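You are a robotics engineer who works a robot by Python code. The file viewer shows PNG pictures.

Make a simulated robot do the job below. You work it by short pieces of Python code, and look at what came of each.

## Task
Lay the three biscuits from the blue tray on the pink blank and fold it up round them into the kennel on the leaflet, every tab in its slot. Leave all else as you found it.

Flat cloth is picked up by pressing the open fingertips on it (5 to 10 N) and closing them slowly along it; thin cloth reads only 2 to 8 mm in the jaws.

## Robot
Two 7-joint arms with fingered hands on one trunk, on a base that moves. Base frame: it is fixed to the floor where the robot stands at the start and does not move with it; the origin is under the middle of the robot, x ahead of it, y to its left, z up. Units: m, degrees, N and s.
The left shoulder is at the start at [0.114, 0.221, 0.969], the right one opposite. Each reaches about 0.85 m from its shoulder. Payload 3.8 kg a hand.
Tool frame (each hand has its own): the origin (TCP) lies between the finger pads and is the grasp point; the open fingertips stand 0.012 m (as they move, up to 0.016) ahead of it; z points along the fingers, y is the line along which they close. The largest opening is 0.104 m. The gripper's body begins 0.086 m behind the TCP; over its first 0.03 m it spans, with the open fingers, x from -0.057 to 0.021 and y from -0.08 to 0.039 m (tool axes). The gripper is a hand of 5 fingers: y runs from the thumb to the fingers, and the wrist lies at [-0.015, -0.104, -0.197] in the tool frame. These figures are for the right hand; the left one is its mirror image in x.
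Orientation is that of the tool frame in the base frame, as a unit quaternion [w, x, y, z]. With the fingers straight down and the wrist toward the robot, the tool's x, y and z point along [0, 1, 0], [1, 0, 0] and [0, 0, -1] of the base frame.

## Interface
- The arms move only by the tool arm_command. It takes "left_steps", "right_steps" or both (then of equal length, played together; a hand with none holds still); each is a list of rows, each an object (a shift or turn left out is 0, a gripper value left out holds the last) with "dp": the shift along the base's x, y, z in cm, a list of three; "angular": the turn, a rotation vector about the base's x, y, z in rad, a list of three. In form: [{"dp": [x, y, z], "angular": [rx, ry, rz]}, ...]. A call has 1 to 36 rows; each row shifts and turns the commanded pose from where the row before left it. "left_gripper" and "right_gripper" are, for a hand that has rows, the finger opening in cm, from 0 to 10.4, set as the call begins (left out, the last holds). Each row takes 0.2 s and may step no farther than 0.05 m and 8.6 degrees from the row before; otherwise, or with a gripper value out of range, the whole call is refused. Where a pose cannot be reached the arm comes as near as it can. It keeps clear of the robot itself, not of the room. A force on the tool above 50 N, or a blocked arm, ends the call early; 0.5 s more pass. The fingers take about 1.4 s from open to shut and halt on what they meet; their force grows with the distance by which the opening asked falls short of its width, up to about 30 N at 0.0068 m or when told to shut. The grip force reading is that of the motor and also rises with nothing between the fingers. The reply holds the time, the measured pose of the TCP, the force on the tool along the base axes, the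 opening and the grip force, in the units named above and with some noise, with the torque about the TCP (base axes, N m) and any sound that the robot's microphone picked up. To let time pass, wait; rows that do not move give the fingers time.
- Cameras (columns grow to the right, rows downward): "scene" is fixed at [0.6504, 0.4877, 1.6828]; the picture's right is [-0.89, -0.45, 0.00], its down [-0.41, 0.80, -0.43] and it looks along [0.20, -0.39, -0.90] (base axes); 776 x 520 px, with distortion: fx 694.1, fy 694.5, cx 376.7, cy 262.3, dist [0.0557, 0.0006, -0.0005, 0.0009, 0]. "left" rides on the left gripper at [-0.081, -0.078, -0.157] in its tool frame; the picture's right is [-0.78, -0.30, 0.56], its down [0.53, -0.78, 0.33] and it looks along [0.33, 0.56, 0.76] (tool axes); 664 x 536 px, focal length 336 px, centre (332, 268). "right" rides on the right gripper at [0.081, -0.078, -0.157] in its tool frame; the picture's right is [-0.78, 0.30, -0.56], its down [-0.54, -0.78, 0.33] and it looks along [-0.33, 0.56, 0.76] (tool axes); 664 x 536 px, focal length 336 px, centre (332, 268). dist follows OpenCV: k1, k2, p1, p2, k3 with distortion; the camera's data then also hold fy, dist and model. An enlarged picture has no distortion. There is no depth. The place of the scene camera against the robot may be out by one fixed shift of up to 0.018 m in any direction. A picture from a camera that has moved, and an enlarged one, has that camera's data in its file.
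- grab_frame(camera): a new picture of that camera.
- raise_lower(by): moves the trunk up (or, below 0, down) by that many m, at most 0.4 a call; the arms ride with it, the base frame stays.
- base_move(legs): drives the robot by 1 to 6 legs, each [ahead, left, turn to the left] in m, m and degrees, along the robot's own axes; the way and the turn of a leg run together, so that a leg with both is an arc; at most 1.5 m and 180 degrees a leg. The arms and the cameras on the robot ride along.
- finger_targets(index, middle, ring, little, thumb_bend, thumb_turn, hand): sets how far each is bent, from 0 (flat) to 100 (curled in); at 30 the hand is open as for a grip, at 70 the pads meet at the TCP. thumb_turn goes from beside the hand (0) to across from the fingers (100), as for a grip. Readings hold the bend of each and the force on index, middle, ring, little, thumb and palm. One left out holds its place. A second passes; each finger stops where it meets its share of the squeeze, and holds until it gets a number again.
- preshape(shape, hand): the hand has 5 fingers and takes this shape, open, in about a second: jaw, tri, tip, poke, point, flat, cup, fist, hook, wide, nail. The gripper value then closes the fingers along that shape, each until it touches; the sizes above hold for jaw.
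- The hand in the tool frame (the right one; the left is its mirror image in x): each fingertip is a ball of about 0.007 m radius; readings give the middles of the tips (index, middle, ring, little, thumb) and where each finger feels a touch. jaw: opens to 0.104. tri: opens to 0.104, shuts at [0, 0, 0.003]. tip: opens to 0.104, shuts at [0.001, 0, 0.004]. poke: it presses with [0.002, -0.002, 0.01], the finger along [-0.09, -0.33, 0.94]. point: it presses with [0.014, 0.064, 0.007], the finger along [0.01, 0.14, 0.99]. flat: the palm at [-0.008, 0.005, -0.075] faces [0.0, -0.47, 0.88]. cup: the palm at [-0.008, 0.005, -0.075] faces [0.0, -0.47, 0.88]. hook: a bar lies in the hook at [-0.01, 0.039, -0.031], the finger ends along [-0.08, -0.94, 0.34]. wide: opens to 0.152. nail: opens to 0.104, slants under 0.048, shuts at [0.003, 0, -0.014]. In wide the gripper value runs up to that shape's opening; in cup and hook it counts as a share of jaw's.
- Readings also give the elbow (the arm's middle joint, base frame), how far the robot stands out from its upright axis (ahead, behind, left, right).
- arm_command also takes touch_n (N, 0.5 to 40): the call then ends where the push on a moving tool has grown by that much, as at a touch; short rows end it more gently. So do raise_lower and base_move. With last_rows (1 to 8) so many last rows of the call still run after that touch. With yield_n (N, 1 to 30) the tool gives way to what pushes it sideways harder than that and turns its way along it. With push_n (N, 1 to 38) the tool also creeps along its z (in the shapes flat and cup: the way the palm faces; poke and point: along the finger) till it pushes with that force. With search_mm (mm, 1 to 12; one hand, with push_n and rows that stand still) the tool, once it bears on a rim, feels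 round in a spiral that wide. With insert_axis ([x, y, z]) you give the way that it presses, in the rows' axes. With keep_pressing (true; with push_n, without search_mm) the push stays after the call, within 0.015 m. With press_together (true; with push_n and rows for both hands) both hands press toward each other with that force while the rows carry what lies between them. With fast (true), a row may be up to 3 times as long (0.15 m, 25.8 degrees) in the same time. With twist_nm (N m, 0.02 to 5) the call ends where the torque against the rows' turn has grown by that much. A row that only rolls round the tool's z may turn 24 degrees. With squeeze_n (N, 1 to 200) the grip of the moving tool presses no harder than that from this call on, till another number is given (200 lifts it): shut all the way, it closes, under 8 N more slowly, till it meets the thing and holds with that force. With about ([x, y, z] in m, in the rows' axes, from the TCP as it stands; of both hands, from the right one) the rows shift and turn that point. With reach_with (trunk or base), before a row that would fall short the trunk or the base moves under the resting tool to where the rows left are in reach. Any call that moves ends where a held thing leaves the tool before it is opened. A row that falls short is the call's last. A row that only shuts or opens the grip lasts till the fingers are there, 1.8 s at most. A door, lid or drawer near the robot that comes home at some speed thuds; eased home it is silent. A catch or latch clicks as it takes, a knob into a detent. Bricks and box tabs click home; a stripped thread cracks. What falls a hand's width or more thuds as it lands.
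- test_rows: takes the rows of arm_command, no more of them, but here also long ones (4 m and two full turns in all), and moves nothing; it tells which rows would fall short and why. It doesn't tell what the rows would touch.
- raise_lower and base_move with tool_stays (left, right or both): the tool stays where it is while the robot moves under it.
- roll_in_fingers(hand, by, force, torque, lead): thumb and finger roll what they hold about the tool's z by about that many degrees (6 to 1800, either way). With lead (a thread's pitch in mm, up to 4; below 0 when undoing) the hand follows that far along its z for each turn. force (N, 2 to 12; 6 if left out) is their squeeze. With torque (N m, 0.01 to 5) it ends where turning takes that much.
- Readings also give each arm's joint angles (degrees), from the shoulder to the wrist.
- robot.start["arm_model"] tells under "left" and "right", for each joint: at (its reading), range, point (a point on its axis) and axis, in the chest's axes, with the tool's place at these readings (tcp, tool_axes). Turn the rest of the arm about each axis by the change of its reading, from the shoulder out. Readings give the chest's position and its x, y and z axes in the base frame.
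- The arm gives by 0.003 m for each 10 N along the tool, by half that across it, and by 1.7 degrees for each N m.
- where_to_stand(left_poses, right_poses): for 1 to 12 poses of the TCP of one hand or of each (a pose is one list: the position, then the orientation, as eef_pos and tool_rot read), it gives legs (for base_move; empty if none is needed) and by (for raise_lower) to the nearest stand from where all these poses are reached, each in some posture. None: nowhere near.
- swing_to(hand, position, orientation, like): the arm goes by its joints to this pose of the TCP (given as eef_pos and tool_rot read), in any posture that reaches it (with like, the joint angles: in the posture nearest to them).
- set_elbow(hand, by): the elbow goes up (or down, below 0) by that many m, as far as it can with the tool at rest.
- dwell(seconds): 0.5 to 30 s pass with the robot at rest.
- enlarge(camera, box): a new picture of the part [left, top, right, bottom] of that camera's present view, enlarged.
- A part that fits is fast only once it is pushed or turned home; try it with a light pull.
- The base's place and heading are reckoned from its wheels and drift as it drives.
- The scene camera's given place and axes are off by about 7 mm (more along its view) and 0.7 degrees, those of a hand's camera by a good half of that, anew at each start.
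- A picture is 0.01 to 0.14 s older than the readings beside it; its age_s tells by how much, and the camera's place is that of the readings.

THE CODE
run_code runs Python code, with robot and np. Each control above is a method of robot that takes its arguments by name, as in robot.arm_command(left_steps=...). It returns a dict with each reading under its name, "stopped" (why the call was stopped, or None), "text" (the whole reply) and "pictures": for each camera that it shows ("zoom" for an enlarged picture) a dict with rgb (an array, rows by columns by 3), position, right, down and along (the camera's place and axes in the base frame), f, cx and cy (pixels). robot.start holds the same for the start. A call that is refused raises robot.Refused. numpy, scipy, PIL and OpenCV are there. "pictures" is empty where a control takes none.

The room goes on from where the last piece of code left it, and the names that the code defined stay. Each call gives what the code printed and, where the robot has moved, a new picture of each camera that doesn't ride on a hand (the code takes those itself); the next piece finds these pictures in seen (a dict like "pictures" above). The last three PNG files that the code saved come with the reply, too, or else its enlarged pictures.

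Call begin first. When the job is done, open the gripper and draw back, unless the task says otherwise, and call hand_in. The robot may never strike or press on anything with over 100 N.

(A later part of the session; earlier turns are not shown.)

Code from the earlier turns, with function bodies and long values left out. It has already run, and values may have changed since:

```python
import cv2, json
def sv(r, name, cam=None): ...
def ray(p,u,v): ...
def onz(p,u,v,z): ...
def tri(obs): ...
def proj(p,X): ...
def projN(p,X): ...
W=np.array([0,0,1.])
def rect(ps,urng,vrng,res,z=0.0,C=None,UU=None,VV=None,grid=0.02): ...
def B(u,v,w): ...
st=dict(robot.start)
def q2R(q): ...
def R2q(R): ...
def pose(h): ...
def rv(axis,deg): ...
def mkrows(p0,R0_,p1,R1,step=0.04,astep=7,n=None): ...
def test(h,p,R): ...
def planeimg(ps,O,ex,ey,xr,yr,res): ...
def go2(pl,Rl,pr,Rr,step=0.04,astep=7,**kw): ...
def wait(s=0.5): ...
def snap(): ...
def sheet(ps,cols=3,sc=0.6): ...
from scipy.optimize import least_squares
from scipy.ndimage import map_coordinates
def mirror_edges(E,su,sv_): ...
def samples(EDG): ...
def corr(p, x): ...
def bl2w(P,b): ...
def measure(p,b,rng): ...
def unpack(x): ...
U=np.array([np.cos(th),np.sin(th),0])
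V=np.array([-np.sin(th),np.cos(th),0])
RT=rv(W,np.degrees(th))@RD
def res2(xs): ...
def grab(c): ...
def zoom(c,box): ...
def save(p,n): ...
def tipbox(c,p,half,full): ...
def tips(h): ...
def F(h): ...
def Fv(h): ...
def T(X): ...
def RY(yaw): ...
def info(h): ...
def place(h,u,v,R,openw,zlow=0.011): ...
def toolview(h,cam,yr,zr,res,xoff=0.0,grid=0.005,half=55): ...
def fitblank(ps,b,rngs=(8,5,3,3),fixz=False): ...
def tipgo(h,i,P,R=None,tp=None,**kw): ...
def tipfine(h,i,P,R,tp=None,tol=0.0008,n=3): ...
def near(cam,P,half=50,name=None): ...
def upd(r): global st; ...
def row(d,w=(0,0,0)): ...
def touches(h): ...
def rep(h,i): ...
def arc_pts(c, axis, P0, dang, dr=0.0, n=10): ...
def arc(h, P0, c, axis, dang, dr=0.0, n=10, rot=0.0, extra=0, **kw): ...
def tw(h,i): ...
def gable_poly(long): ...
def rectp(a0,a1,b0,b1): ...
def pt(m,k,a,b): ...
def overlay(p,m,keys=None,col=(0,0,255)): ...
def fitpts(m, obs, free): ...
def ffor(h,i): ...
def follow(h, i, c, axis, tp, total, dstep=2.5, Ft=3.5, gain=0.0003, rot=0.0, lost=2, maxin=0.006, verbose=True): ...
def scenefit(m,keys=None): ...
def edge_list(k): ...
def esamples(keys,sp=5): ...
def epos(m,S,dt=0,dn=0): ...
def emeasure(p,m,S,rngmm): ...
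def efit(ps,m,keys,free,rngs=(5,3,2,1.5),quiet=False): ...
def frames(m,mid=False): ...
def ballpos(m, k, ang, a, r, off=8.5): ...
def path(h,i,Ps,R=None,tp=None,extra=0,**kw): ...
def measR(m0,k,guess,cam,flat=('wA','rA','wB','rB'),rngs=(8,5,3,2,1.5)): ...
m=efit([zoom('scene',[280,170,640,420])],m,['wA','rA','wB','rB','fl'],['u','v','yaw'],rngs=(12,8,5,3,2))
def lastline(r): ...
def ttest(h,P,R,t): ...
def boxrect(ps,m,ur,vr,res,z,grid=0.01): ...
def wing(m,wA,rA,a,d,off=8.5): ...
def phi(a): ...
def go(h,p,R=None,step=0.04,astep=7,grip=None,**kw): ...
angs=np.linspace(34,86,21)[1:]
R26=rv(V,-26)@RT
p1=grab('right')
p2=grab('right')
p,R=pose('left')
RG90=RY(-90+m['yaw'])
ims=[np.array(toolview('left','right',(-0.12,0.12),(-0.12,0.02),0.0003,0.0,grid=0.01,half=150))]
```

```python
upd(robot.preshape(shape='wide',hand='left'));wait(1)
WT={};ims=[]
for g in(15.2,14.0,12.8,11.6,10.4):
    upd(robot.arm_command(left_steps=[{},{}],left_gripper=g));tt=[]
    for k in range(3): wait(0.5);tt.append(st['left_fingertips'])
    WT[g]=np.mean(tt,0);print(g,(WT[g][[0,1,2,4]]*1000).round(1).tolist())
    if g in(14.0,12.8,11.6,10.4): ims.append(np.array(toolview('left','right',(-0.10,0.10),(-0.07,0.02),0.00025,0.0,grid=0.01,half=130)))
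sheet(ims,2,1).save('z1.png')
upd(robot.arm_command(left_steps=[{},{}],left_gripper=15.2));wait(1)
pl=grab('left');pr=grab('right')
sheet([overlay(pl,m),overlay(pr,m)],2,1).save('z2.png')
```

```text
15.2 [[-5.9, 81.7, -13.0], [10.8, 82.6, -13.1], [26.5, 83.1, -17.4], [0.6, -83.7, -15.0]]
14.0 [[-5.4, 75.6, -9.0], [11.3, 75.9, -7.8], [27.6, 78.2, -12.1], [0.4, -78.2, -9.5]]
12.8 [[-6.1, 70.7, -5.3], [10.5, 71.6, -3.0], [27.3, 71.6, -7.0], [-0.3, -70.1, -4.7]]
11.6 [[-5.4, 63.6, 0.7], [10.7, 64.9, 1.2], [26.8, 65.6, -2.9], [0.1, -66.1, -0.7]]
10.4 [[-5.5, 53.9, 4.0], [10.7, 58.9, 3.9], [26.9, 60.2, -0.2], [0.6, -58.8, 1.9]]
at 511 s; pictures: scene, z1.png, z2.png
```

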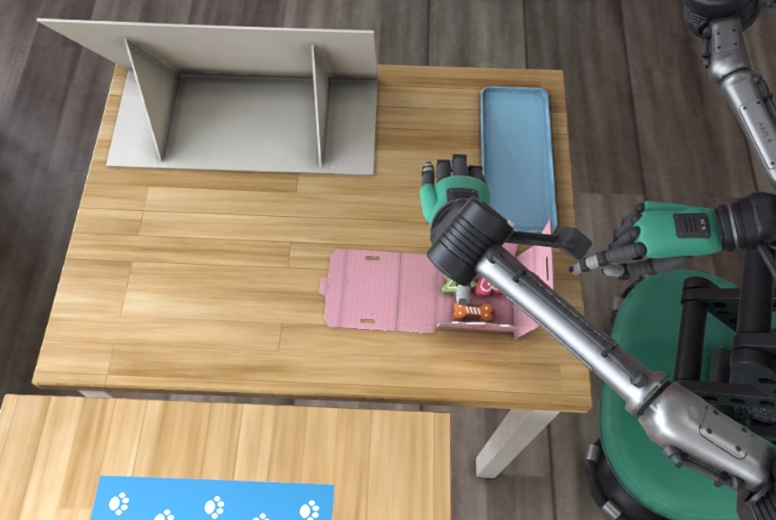

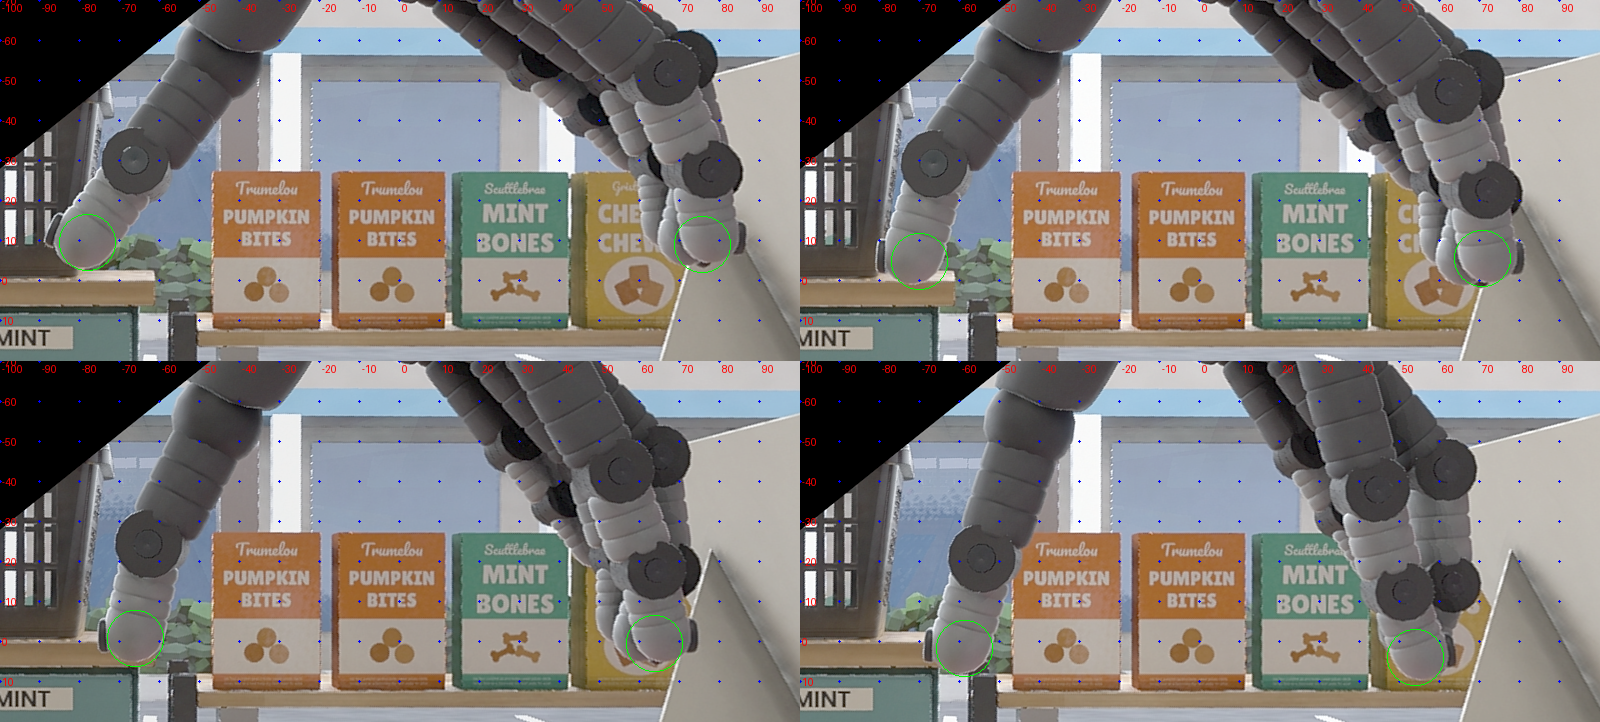

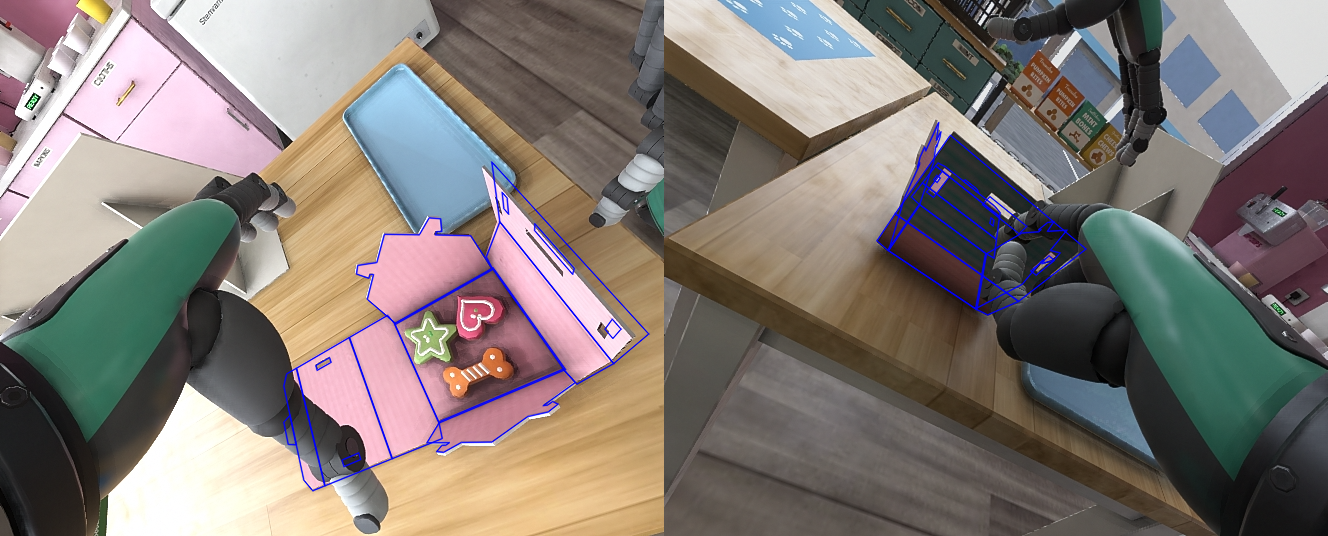

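```python
mL=efit([pl],m,['wB','rB'],['u','v','yaw'],rngs=(4,3,2))
mL=efit([pl],mL,['gR','gL','wB','rB'],['u','v','yaw','gR','gL'],rngs=(4,3,2,1.5))
mL=efit([pl],dict(mL,wA=66,rA=20),['wA','rA'],['wA','rA'],rngs=(6,4,3,2))
m=dict(mL)
def BX(m,u,v,z):
    f=frames(m)['base'];P=f[0]+f[1]*u/1000+f[2]*v/1000;P[2]=0.74+z/1000;return P
def TB(m,X):
    f=frames(m)['base'];d=np.array(X)-f[0];return np.stack([d@f[1],d@f[2],np.array(X)[...,2]-0.74],-1)*1000
def RGrip(roll): return rv(frames(m)['base'][1],roll)@RY(-90+m['yaw'])   # roll>0: thumb side up
IDX=np.array([-0.0059,0.0817,-0.013])
tipgo('left',0,BX(m,27,-90,125),RGrip(5),tp=IDX,step=0.015)
tipfine('left',0,BX(m,27,-90,110),RGrip(5),tp=IDX)
tipgo('left',0,BX(m,27,-90,85),RGrip(5.5),tp=IDX,step=0.004)
print(TB(m,tips('left')).round(1),st['left_finger forces'])
tipgo('left',0,BX(m,27,-73.5,86),RGrip(5.5),tp=IDX,step=0.003)
print(TB(m,tips('left')).round(1),st['left_finger forces'])
pl=grab('left');pr=grab('right')
sheet([overlay(pl,dict(m,gR=81),['base','gL','gR']),pr],2,1).save('z1.png')
```

```text
{'u': -103.27, 'v': 4.62, 'yaw': -1.54} n [37] med mm 0.17
{'u': -101.85, 'v': 4.81, 'yaw': -1.61, 'gR': 74.69, 'gL': 73.61} n [104] med mm 0.15
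{'wA': 66.04, 'rA': 20.02} n [68] med mm 0.10
[[ 25.9 -90.8  85.8]
 [ 43.2 -92.2  84.5]
 [ 59.9 -94.2  88.8]
 [ 78.4 -89.7 110. ]
 [ 32.4  74.3 104.2]] [0.0, 0.0, 0.1, 0.0, 0.1, 0.0]
[[ 25.8 -73.3  88. ]
 [ 42.9 -74.8  85.7]
 [ 59.6 -76.8  90.1]
 [ 78.  -72.3 111.5]
 [ 32.4  91.8 105. ]] [0.0, 0.1, 0.0, 0.1, 0.0, 0.1]
at 518 s; pictures: scene, z1.png
```

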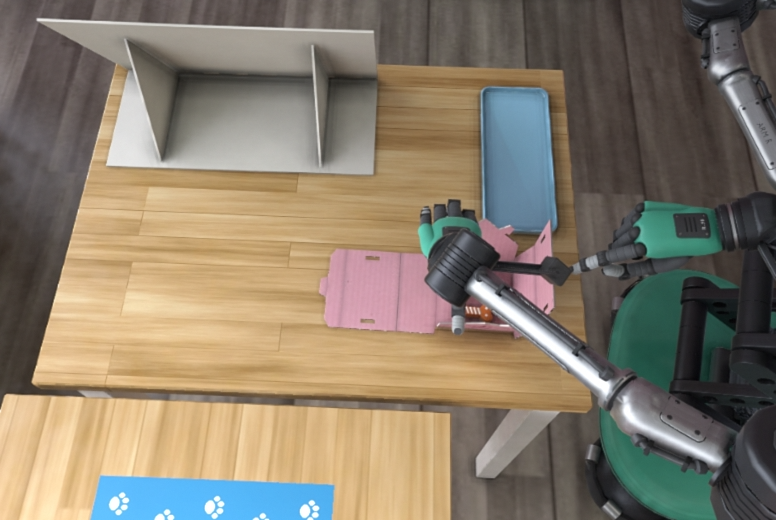

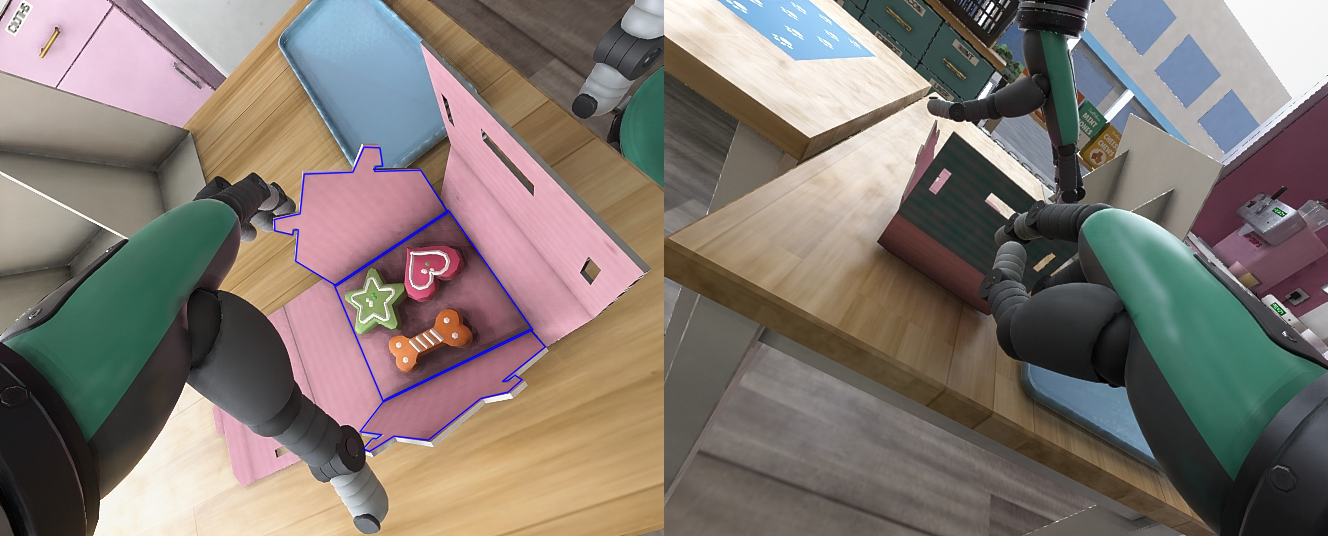

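```python
def boxfit(m,gR=None,gL=None,rngs=(5,3,2,1.5),keys=('gR','gL','wB','rB'),free=('u','v','yaw','gR','gL')):
    p=grab('left');mm=dict(m)
    if gR is not None: mm['gR']=gR
    if gL is not None: mm['gL']=gL
    return efit([p],mm,list(keys),list(free),rngs=rngs),p
tipgo('left',0,BX(m,27,-73.5,85.5),RGrip(1.0),tp=IDX,step=0.003,astep=0.7)
print(TB(m,tips('left'))[[0,1,4]].round(1),st['left_finger forces'],TB(m,pose('left')[0]).round(1))
m1,p1=boxfit(m,81,74)
# close to 14.0 while the hand goes to v=+3.5 and 2 mm up
p,R=pose('left');t=TB(m,p)
go('left',BX(m,33,4,t[2]+2),RGrip(0.7),step=0.0015,grip=14.0)
print(TB(m,tips('left'))[[0,1,4]].round(1),st['left_finger forces'],TB(m,pose('left')[0]).round(1))
m2,p2=boxfit(m,81.5,79)
sheet([overlay(p1,m1,['base','gL','gR']),overlay(p2,m2,['base','gL','gR'])],2,1).save('z1.png');save(grab('right'),'z2.png')
```

```text
[[ 27.3 -72.8  86.4]
 [ 44.4 -74.4  84.2]
 [ 32.6  93.1  90.2]] [0.0, 0.0, 0.0, 0.0, 0.5, 0.0] [33.4  8.8 72.8]
{'u': -103.0, 'v': 4.14, 'yaw': -1.54, 'gR': 80.45, 'gL': 72.98} n [90] med mm 0.10
STOPPED: stopped in row 4 (left hand): the held thing left the tool; the commanded pose is now the measured one
[[ 28.  -71.2  83.3]
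 [ 44.7 -71.6  80.4]
 [ 33.8  82.5  86.3]] [0.1, 0.1, 0.0, 0.0, 1.0, 0.1] [33.9  5.6 75. ]
{'u': -100.21, 'v': 5.72, 'yaw': -1.52, 'gR': 82.12, 'gL': 81.67} n [88] med mm 0.13
at 521 s; pictures: scene, z1.png, z2.png
```

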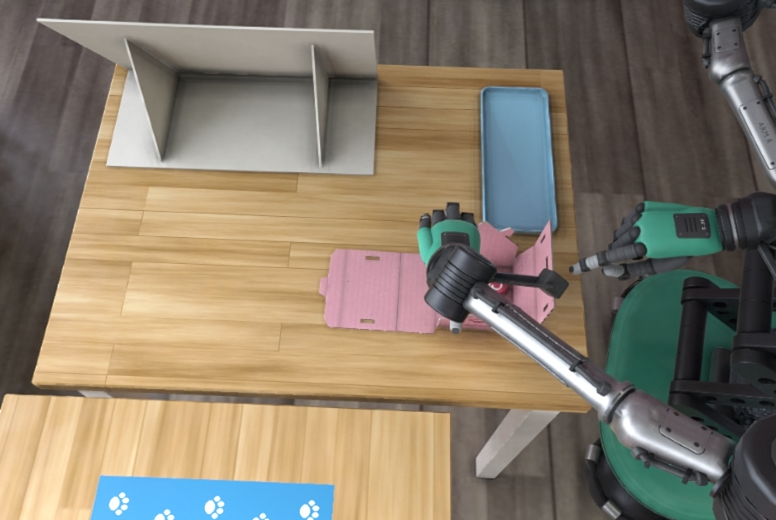

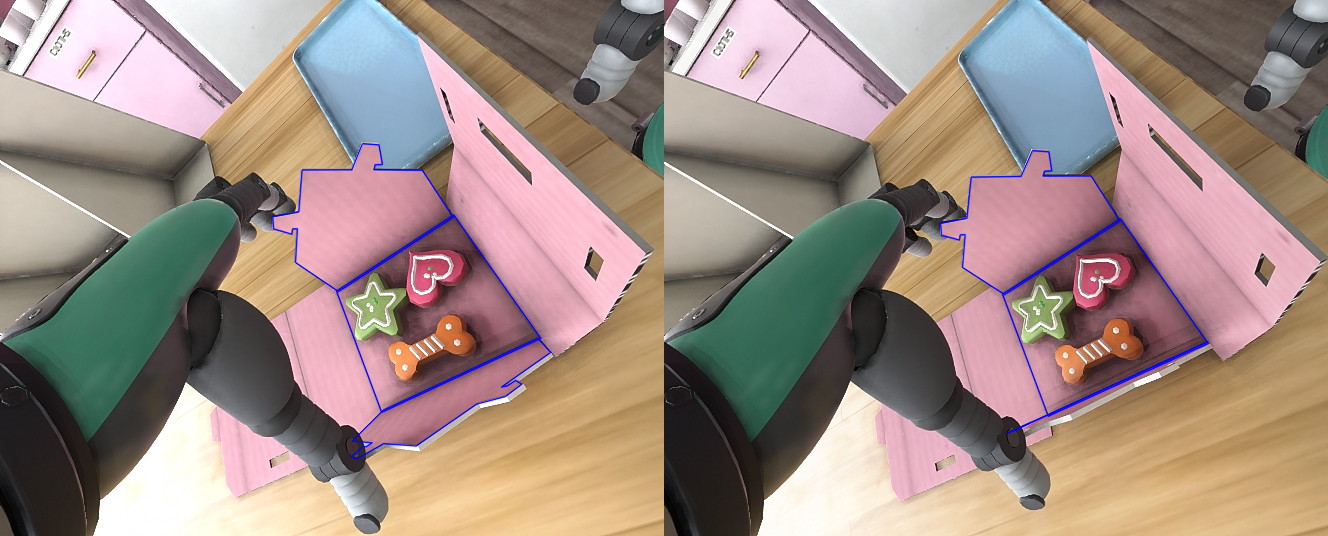

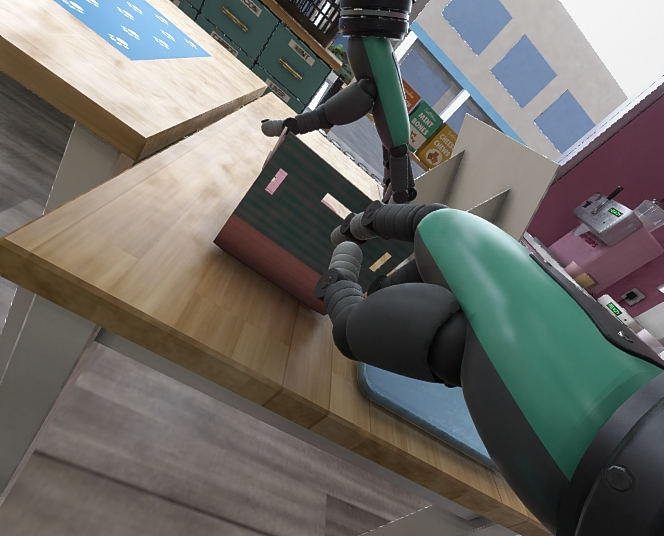

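```python
def lstat(): print(TB(m,tips('left'))[[0,1,4]].round(1).tolist(),st['left_finger forces'],'tcp',TB(m,pose('left')[0]).round(1),'w',st['left_grip_width'],[None if t is None else TB(m,pose('left')[0]+pose('left')[1]@np.array(t)).round(1).tolist() for t in (st.get('left_touch') or [])])
ims=[]
for g,vv,dz,gg in((12.8,2.5,2.5,85),(11.6,1.0,3.5,88)):
    p,R=pose('left');t=TB(m,p)
    go('left',BX(m,33,vv,t[2]+dz),RGrip(0.7),step=0.0012,grip=g);wait(0.5);lstat()
    m2,p2=boxfit(m,gg,gg,keys=('gR','wB','rB'),free=('u','v','yaw','gR'));ims.append(overlay(p2,m2,['base','gL','gR']))
sheet(ims,2,1).save('z1.png');save(grab('right'),'z2.png')
```

```text
STOPPED: stopped in row 4 (left hand): the held thing left the tool; the commanded pose is now the measured one
[[27.3, -60.5, 77.5], [44.0, -61.1, 77.2], [32.8, 64.1, 78.2]] [0.2, 0.1, 0.1, 0.0, 0.3, 0.1] tcp [33.4  4.7 76.7] w 0.1262 []
{'u': -102.95, 'v': 3.31, 'yaw': -1.03, 'gR': 89.66} n [63] med mm 0.10
[[26.3, -39.2, 76.0], [43.1, -37.9, 75.6], [32.1, 37.8, 77.5]] [0.5, 0.0, 0.0, 0.0, 0.4, 0.1] tcp [32.1  0.1 80.5] w 0.0623 [[26.3, -33.8, 74.4], None, None, None, [32.1, 31.4, 78.3]]
{'u': -107.77, 'v': 2.82, 'yaw': 1.0, 'gR': 94.06} n [12] med mm 0.08
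at 526 s; pictures: scene, z1.png, z2.png
```

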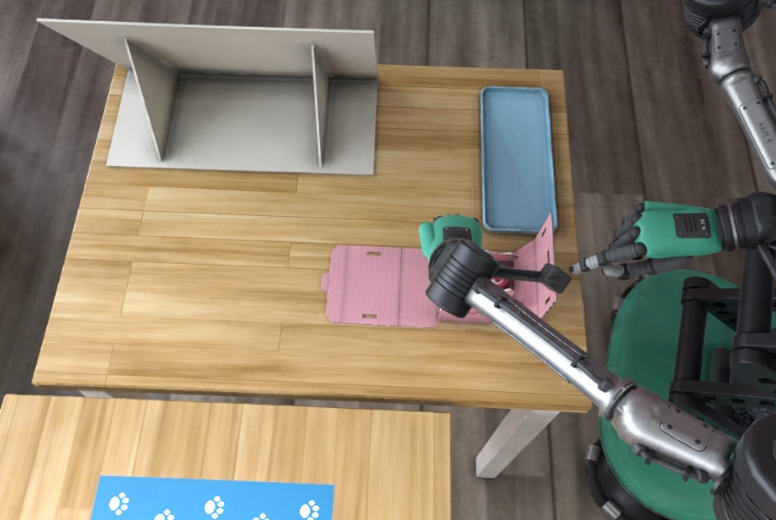

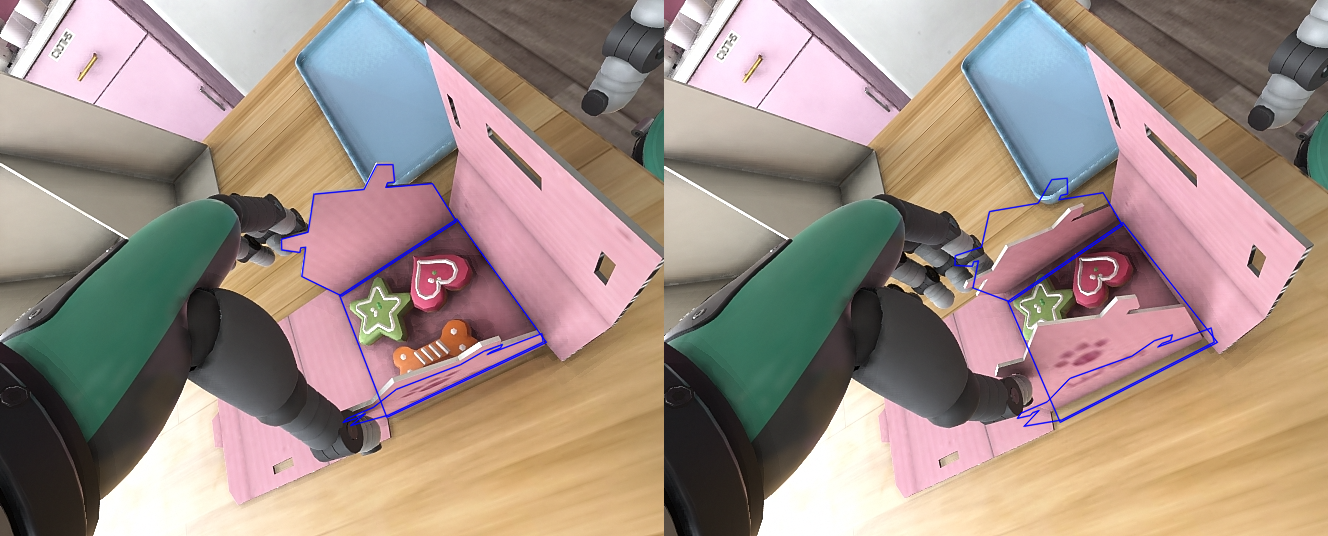

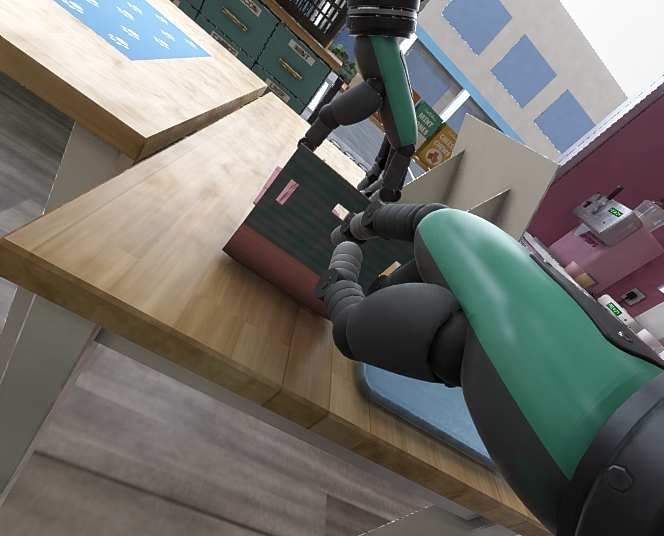

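```python
print(st['left_bend'])
r=upd(robot.finger_targets(hand='left',index=28,middle=20,ring=20,little=20,thumb_bend=30));lstat();print(st['left_bend'])
wait(1.5);lstat();print(st['left_bend'],st['left_fingertips'])
m2,p2=boxfit(dict(m,u=-106,v=1,yaw=0.8),89,89,keys=('gR','wB','rB'),free=('u','v','yaw','gR'),rngs=(8,5,3,2,1.5))
sheet([overlay(p2,m2),grab('right')],2,1).save('z1.png')
```

```text
[45.0, 46.0, 50.0, 50.0, 47.0, 99.0]
[[26.5, -56.3, 75.7], [43.2, -75.4, 79.3], [35.5, 59.6, 80.5]] [0.2, 0.1, 0.0, 0.1, 0.1, 0.1] tcp [32.1  0.2 80.5] w 0.1011 []
[33.0, 20.0, 21.0, 19.0, 25.0, 99.0]
[[26.9, -61.2, 77.2], [43.1, -75.5, 79.4], [36.1, 58.7, 80.0]] [0.2, 0.0, 0.1, 0.0, 0.2, 0.1] tcp [32.1  0.1 80.6] w 0.1052 []
[29.0, 20.0, 20.0, 19.0, 16.0, 99.0] [[-0.0053, 0.0613, 0.0024], [0.0109, 0.0756, 0.0], [0.0292, 0.0727, -0.0053], [0.047, 0.0639, -0.0236], [0.0041, -0.0586, 0.0015]]
{'u': -105.54, 'v': -4.96, 'yaw': -0.75, 'gR': 97.92} n [63] med mm 0.11
at 528 s; pictures: scene, z1.png
```

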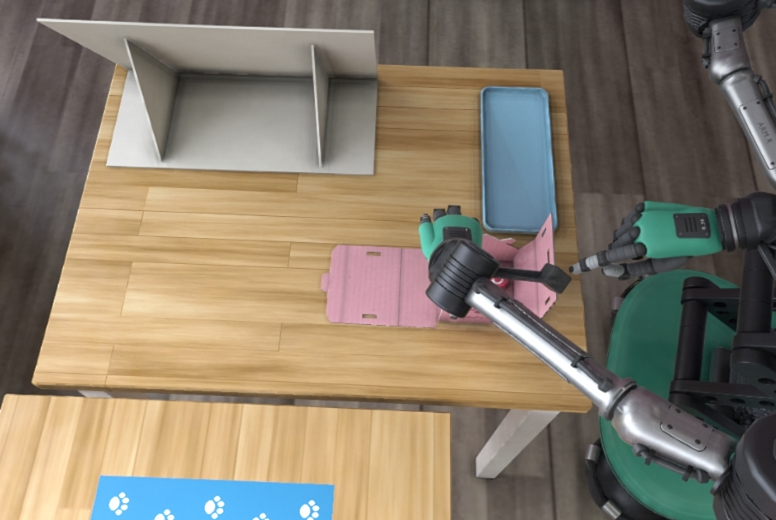

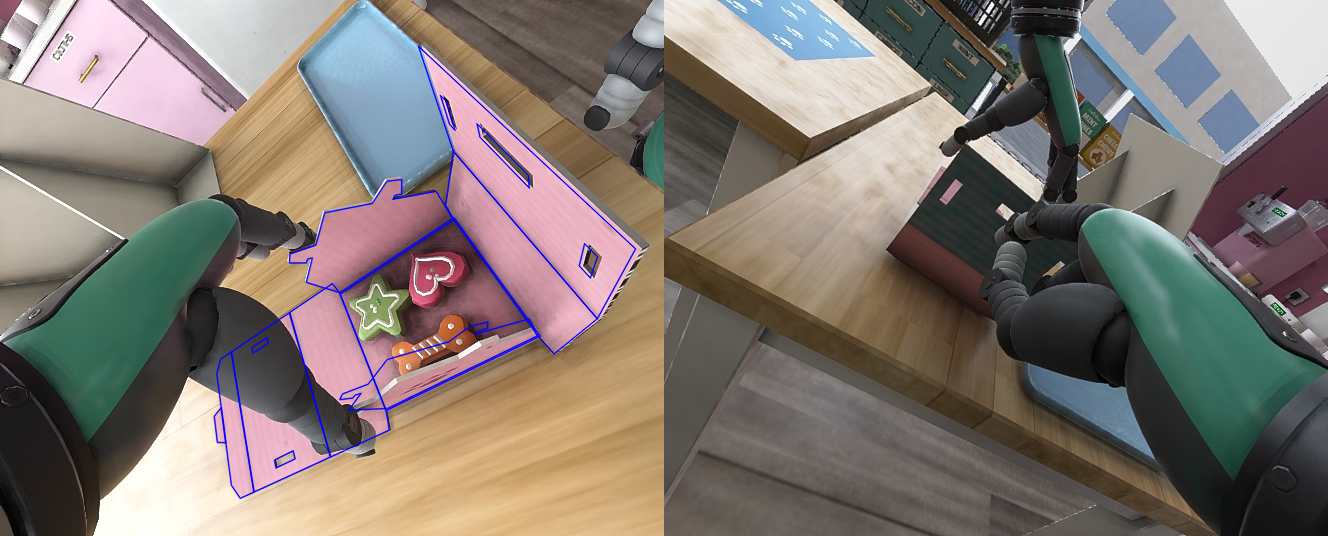

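```python
m=dict(m2)
p,R=pose('left');t=TB(m,p);print(t)
go('left',BX(m,32.5,0.5,t[2]+0.5),RGrip(0.7),step=0.0015);wait(0.5);lstat()
def stripfit(p,m,k,rngs=(6,3,2),segs=None,show=False):
    segs=segs or [((-52,56.2),(-35,73.2)),((-19,89),(-2,106)),((2,106),(17,91))]
    pts=[];tn=[]
    for a,b in segs:
        a=np.array(a);b=np.array(b)
        for s in np.linspace(0,1,8): pts.append(a+s*(b-a));tn.append((b-a)/np.linalg.norm(b-a))
    pts=np.array(pts);tn=np.array(tn);im=p['rgb'].astype(float);m=dict(m)
    def P(mm,q):
        o,e1,e2=frames(mm,mid=True)[k];return o+q[:,:1]*e1/1000+q[:,1:]*e2/1000
    for rg in rngs:
        X=P(m,pts);x=np.stack(projN(p,X),1);t=np.stack(projN(p,P(m,pts+tn)),1)-x;t/=np.linalg.norm(t,axis=1)[:,None];n=np.stack([t[:,1],-t[:,0]],1)
        dep=(X-p['position'])@p['along'];ob=[]
        for i in range(len(x)):
            R_=rg/1000*p['f']/dep[i];ss=np.arange(-R_,R_,0.25);q=x[i]+ss[:,None]*n[i]
            c=np.stack([map_coordinates(im[...,j],[q[:,1],q[:,0]],order=1) for j in range(3)],1)
            w=((c[:,0]-c[:,1])/c[:,0]<0.10)&((c[:,0]-c[:,2])/c[:,0]<0.15)&(c[:,0]>105)
            idx=np.where(w)[0]
            if len(idx)<3 or idx[-1]-idx[0]>len(idx)+3 or idx[0]==0 or idx[-1]==len(ss)-1: continue
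            ob.append((i,*(x[i]+ss[idx].mean()*n[i]),*n[i],dep[i]/p['f']*1000,len(idx)*0.25*dep[i]/p['f']*1000))
        if len(ob)<3: print('no strip');return m
        ob=np.array(ob)
        s=least_squares(lambda y:np.sum((np.stack(projN(p,P(dict(m,**{k:y[0]}),pts[ob[:,0].astype(int)])),1)-ob[:,1:3])*ob[:,3:5],1)*ob[:,5],[m[k]],loss='cauchy',f_scale=0.3)
        m[k]=float(s.x[0])
    print(k,'strip %.2f'%m[k],'n',len(ob),'med %.2f'%np.median(np.abs(s.fun)),'width %.1f'%np.median(ob[:,6]));return m
def gmeas(m,extra=True):
    p=grab('left')
    keys=['gR','wB','rB']+(['wA','rA'] if extra else []);free=['u','v','yaw','z','gR']+(['wA','rA'] if extra else [])
    mm=efit([p],m,keys,free,rngs=(4,3,2,1.5));mm=stripfit(p,mm,'gL');return mm,p
m3,p3=gmeas(dict(m,gR=90,gL=90))
m4,p4=gmeas(m3)
save(cv2.resize(overlay(p4,m4)[120:500,250:664],None,fx=2.5,fy=2.5,interpolation=cv2.INTER_CUBIC),'z1.png')
```

```text
[35.6384  9.4095 80.6   ]
[[27.1, -59.9, 76.3], [43.3, -74.4, 78.4], [36.2, 59.8, 79.2]] [0.2, 0.0, 0.0, 0.0, 0.2, 0.0] tcp [32.7  1.3 79.7] w 0.1049 [None, None, None, None, [32.9, 48.8, 92.3]]
{'u': -103.13, 'v': -5.92, 'yaw': -0.76, 'z': 1.8, 'gR': 92.67, 'wA': 64.83, 'rA': 20.9} n [132] med mm 0.08
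gL strip 91.54 n 15 med 0.22 width 1.4
{'u': -103.13, 'v': -5.93, 'yaw': -0.76, 'z': 1.75, 'gR': 92.66, 'wA': 64.84, 'rA': 20.86} n [132] med mm 0.09
gL strip 91.53 n 15 med 0.22 width 1.4
at 531 s; pictures: scene, z1.png
```

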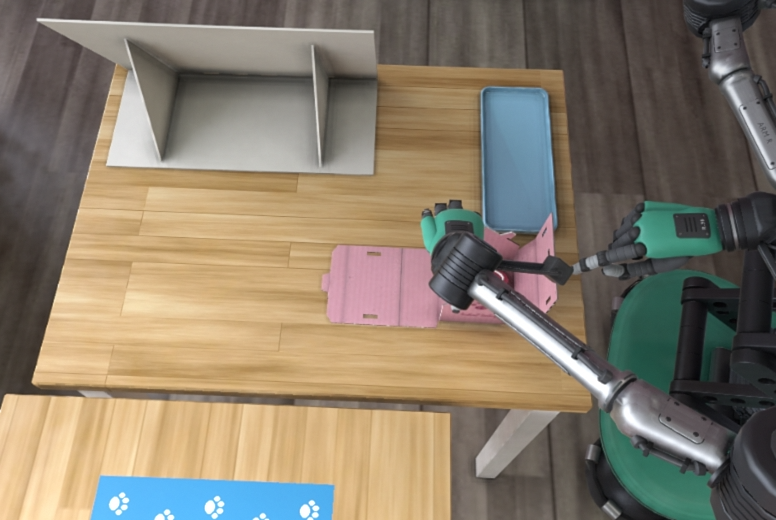

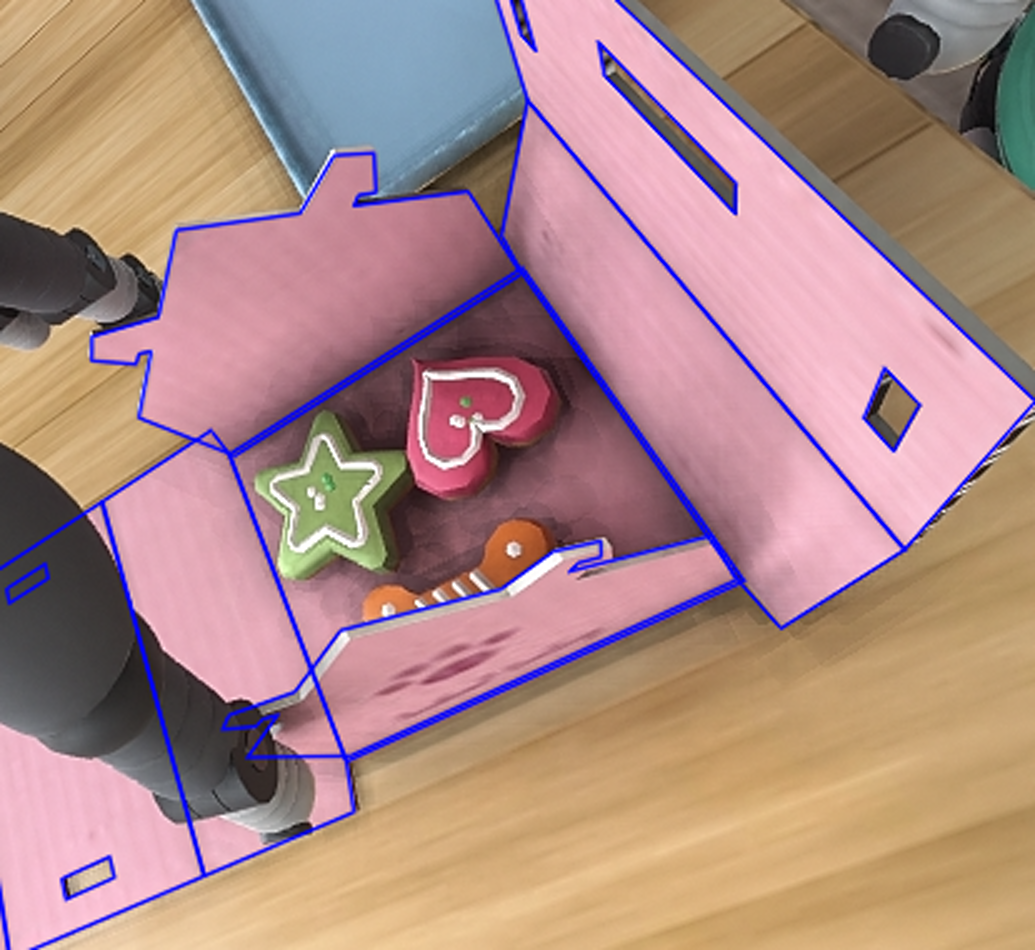

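```python
m=dict(m4)
FT=dict(index=25.3,thumb_bend=28.0)
r=upd(robot.finger_targets(hand='left',**FT));wait(1);lstat();print(st['left_bend'])
m,p4=gmeas(dict(m,gR=90.3,gL=90.3))
```

```text
[[23.0, -63.5, 77.5], [40.8, -73.3, 78.4], [34.8, 63.7, 79.9]] [0.1, 0.1, 0.1, 0.1, 0.1, 0.0] tcp [30.3  2.4 79.7] w 0.1121 []
[25.0, 20.0, 20.0, 19.0, 14.0, 100.0]
{'u': -103.16, 'v': -5.91, 'yaw': -0.76, 'z': 1.63, 'gR': 89.83, 'wA': 64.82, 'rA': 20.9} n [131] med mm 0.07
gL strip 89.85 n 15 med 0.18 width 1.5
at 533 s; pictures: scene
```

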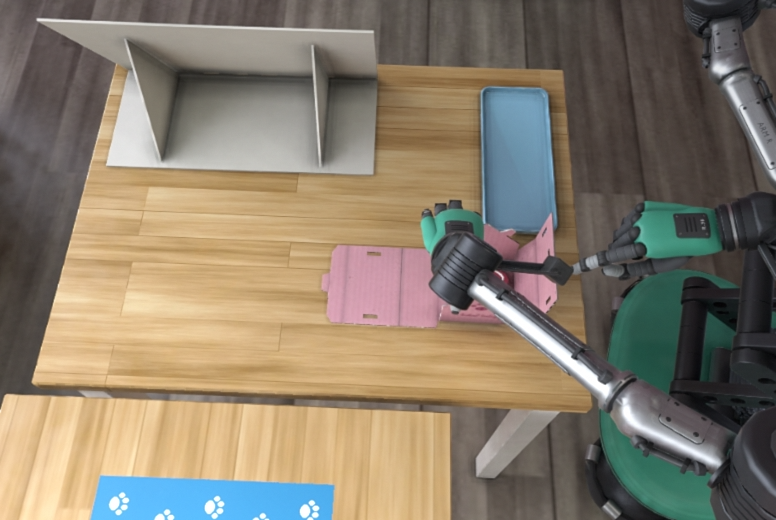

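```python
R22=rv(W,m['yaw'])@rv(V,-22)@RT
tipgo('right',0,B(-0.246,-0.004,0.098),R22,step=0.008)
upd(robot.finger_targets(hand='right',index=6,thumb_turn=96,thumb_bend=100));wait(2)
print(st['right_fingertips'],st['right_bend']);rep('right',0)
P=wing(m,m['wA'],m['rA'],0,69,8)
tipgo('right',0,P-0.012*U,R22,step=0.006);tipfine('right',0,P-0.010*U,R22);rep('right',0)
pr=grab('right');m,pl=gmeas(m)
sheet([overlay(pr,m,['wA','rA','gL','gR']),pl],2,1).save('z1.png')
```

```text
[[0.0098, 0.0905, -0.0173], [-0.0102, -0.0075, -0.0569], [-0.0249, -0.0088, -0.0634], [-0.0373, -0.0096, -0.0667], [0.0139, 0.0365, -0.0341]] [5.0, 100.0, 100.0, 100.0, 100.0, 91.0]
right tip [-228.7   -7.7  125.7] F [ 0.5 -0.4  0. ] ff [0.0, 0.0, 0.1, 0.0, 0.1, 0.0] touch []
right tip [-205.    -5.3  119.1] F [0.3 0.8 0.2] ff [0.0, 0.0, 0.1, 0.0, 0.0, 0.0] touch []
{'u': -103.14, 'v': -6.03, 'yaw': -0.77, 'z': 1.65, 'gR': 89.83, 'wA': 64.86, 'rA': 20.84} n [131] med mm 0.07
gL strip 89.73 n 14 med 0.16 width 1.5
at 539 s; pictures: scene, z1.png
```

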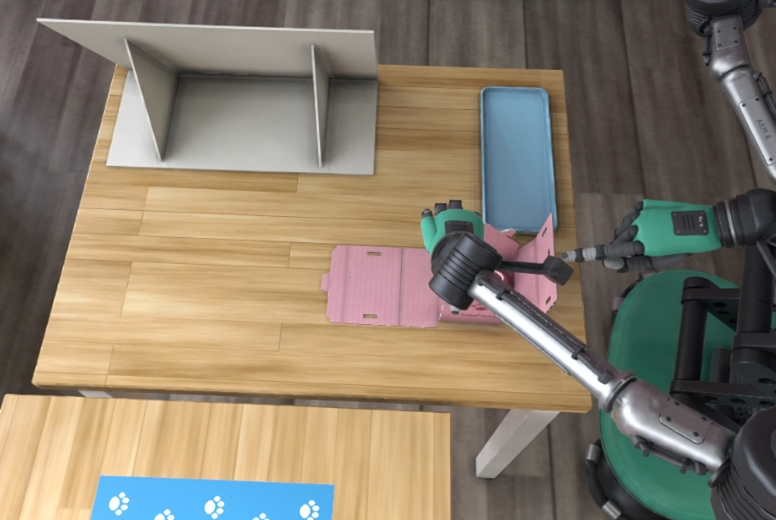

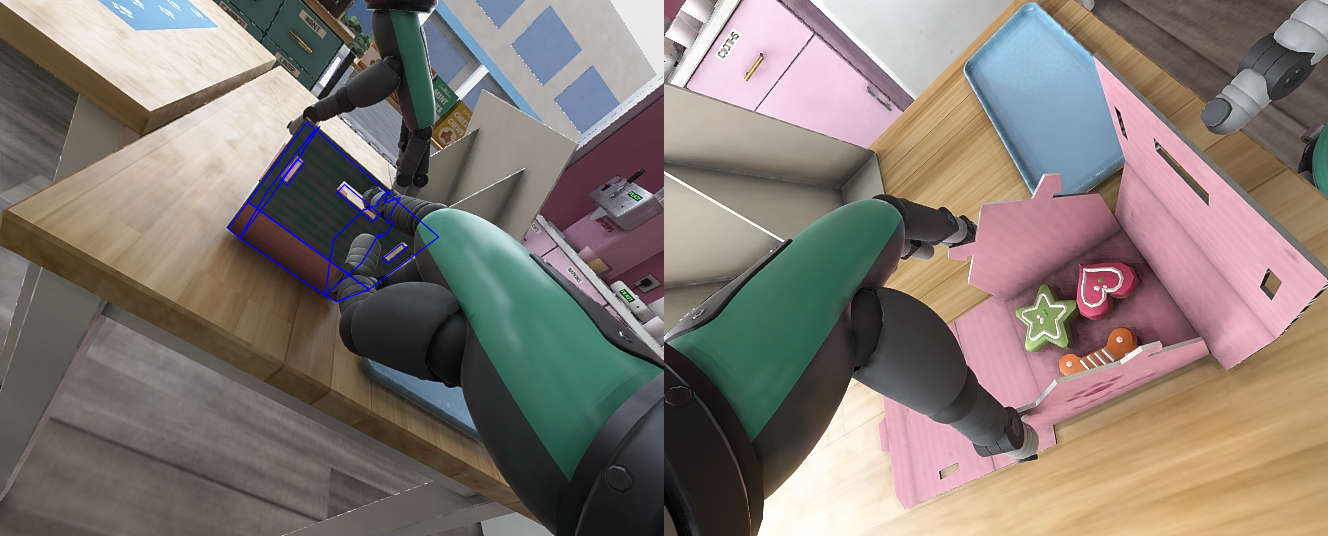

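```python
def nat(a): return 21+0.44*max(0,a-65)
m['z']=1.9
A=np.linspace(62,76,11)[1:]
path('right',0,[wing(m,a,nat(a),0,d,8) for a,d in zip(A,np.linspace(69.5,68,10))],R22,extra=2);rep('right',0)
m1,p1=gmeas(dict(m,wA=76,rA=26));lstat()
A=np.linspace(76,83,7)[1:]
path('right',0,[wing(m,a,nat(a),0,d,8) for a,d in zip(A,np.linspace(68,67,6))],R22,extra=2);rep('right',0)
m2,p2=gmeas(dict(m1,wA=83,rA=29));lstat()
pr=grab('right')
sheet([overlay(p2,m2),pr],2,1).save('z1.png')
```

```text
right tip [-166.2   -4.5  122.3] F [0.  0.  0.7] ff [0.0, 0.1, 0.1, 0.0, 0.1, 0.0] touch []
{'u': -103.0, 'v': -6.45, 'yaw': -0.58, 'z': 1.3, 'gR': 89.8, 'wA': 75.85, 'rA': 28.42} n [73] med mm 0.11
gL strip 89.53 n 17 med 0.13 width 1.4
[[23.0, -63.4, 77.5], [40.8, -73.2, 78.4], [34.7, 63.9, 79.9]] [0.1, 0.0, 0.0, 0.0, 0.2, 0.0] tcp [30.3  2.5 79.7] w 0.1122 []
right tip [-147.5   -4.9  121.7] F [ 0.2 -0.3  0.6] ff [0.2, 0.0, 0.0, 0.1, 0.1, 0.1] touch []
{'u': -103.51, 'v': -6.89, 'yaw': -0.46, 'z': 1.18, 'gR': 90.21, 'wA': 90.85, 'rA': 27.6} n [58] med mm 0.15
gL strip 89.40 n 15 med 0.04 width 1.5
[[23.0, -63.4, 77.5], [40.8, -73.2, 78.4], [34.7, 63.9, 79.9]] [0.1, 0.1, 0.0, 0.1, 0.2, 0.0] tcp [30.3  2.5 79.7] w 0.1122 []
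at 544 s; pictures: scene, z1.png
```

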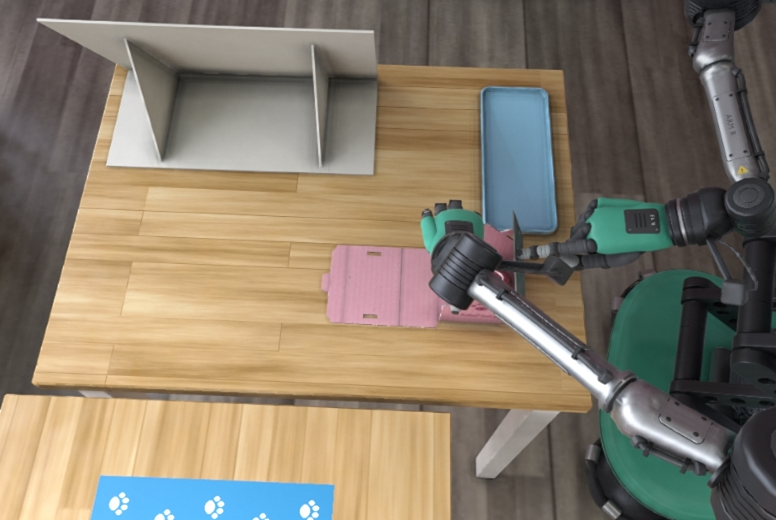

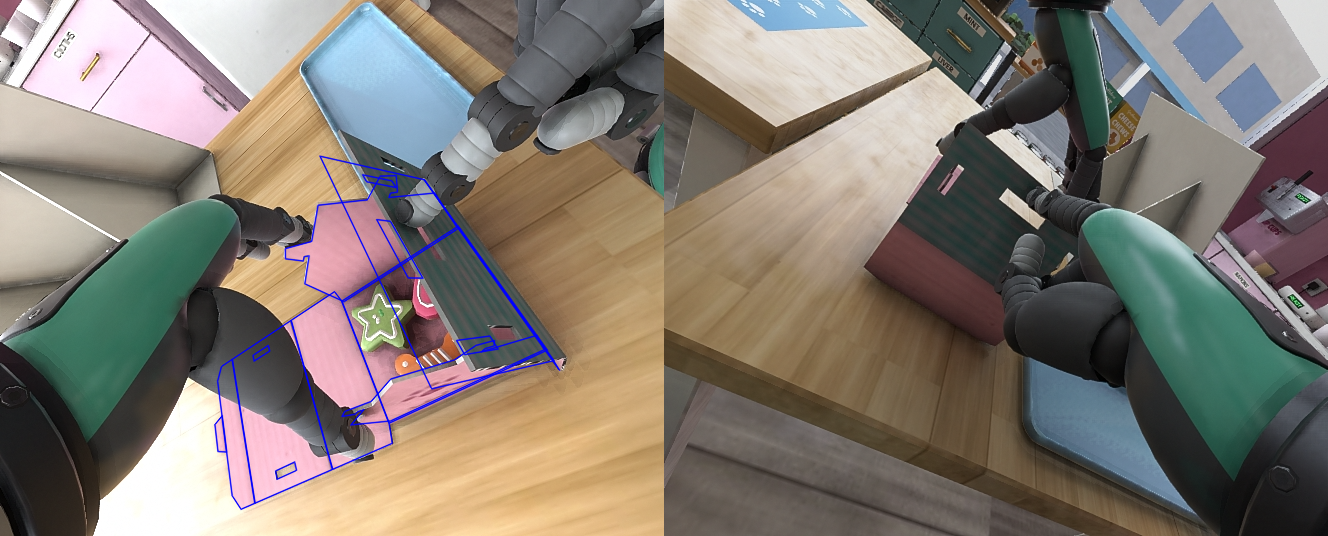

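```python
m=dict(m2,wA=83,rA=29)
mm,pl=gmeas(m,extra=False)
zL=near('left',pt(mm,'gL',-36,90),45);zR=near('left',pt(mm,'gR',-36,92),35)
zr=near('right',pt(mm,'gL',-36,90),35)
sheet([zL,zR,zr,overlay(pl,mm,['wA','rA'])],2,1).save('z1.png')
```

```text
{'u': -103.49, 'v': -5.88, 'yaw': -0.84, 'z': 1.88, 'gR': 90.01} n [48] med mm 0.12
gL strip 89.81 n 14 med 0.14 width 1.5
at 544 s; pictures: z1.png
```

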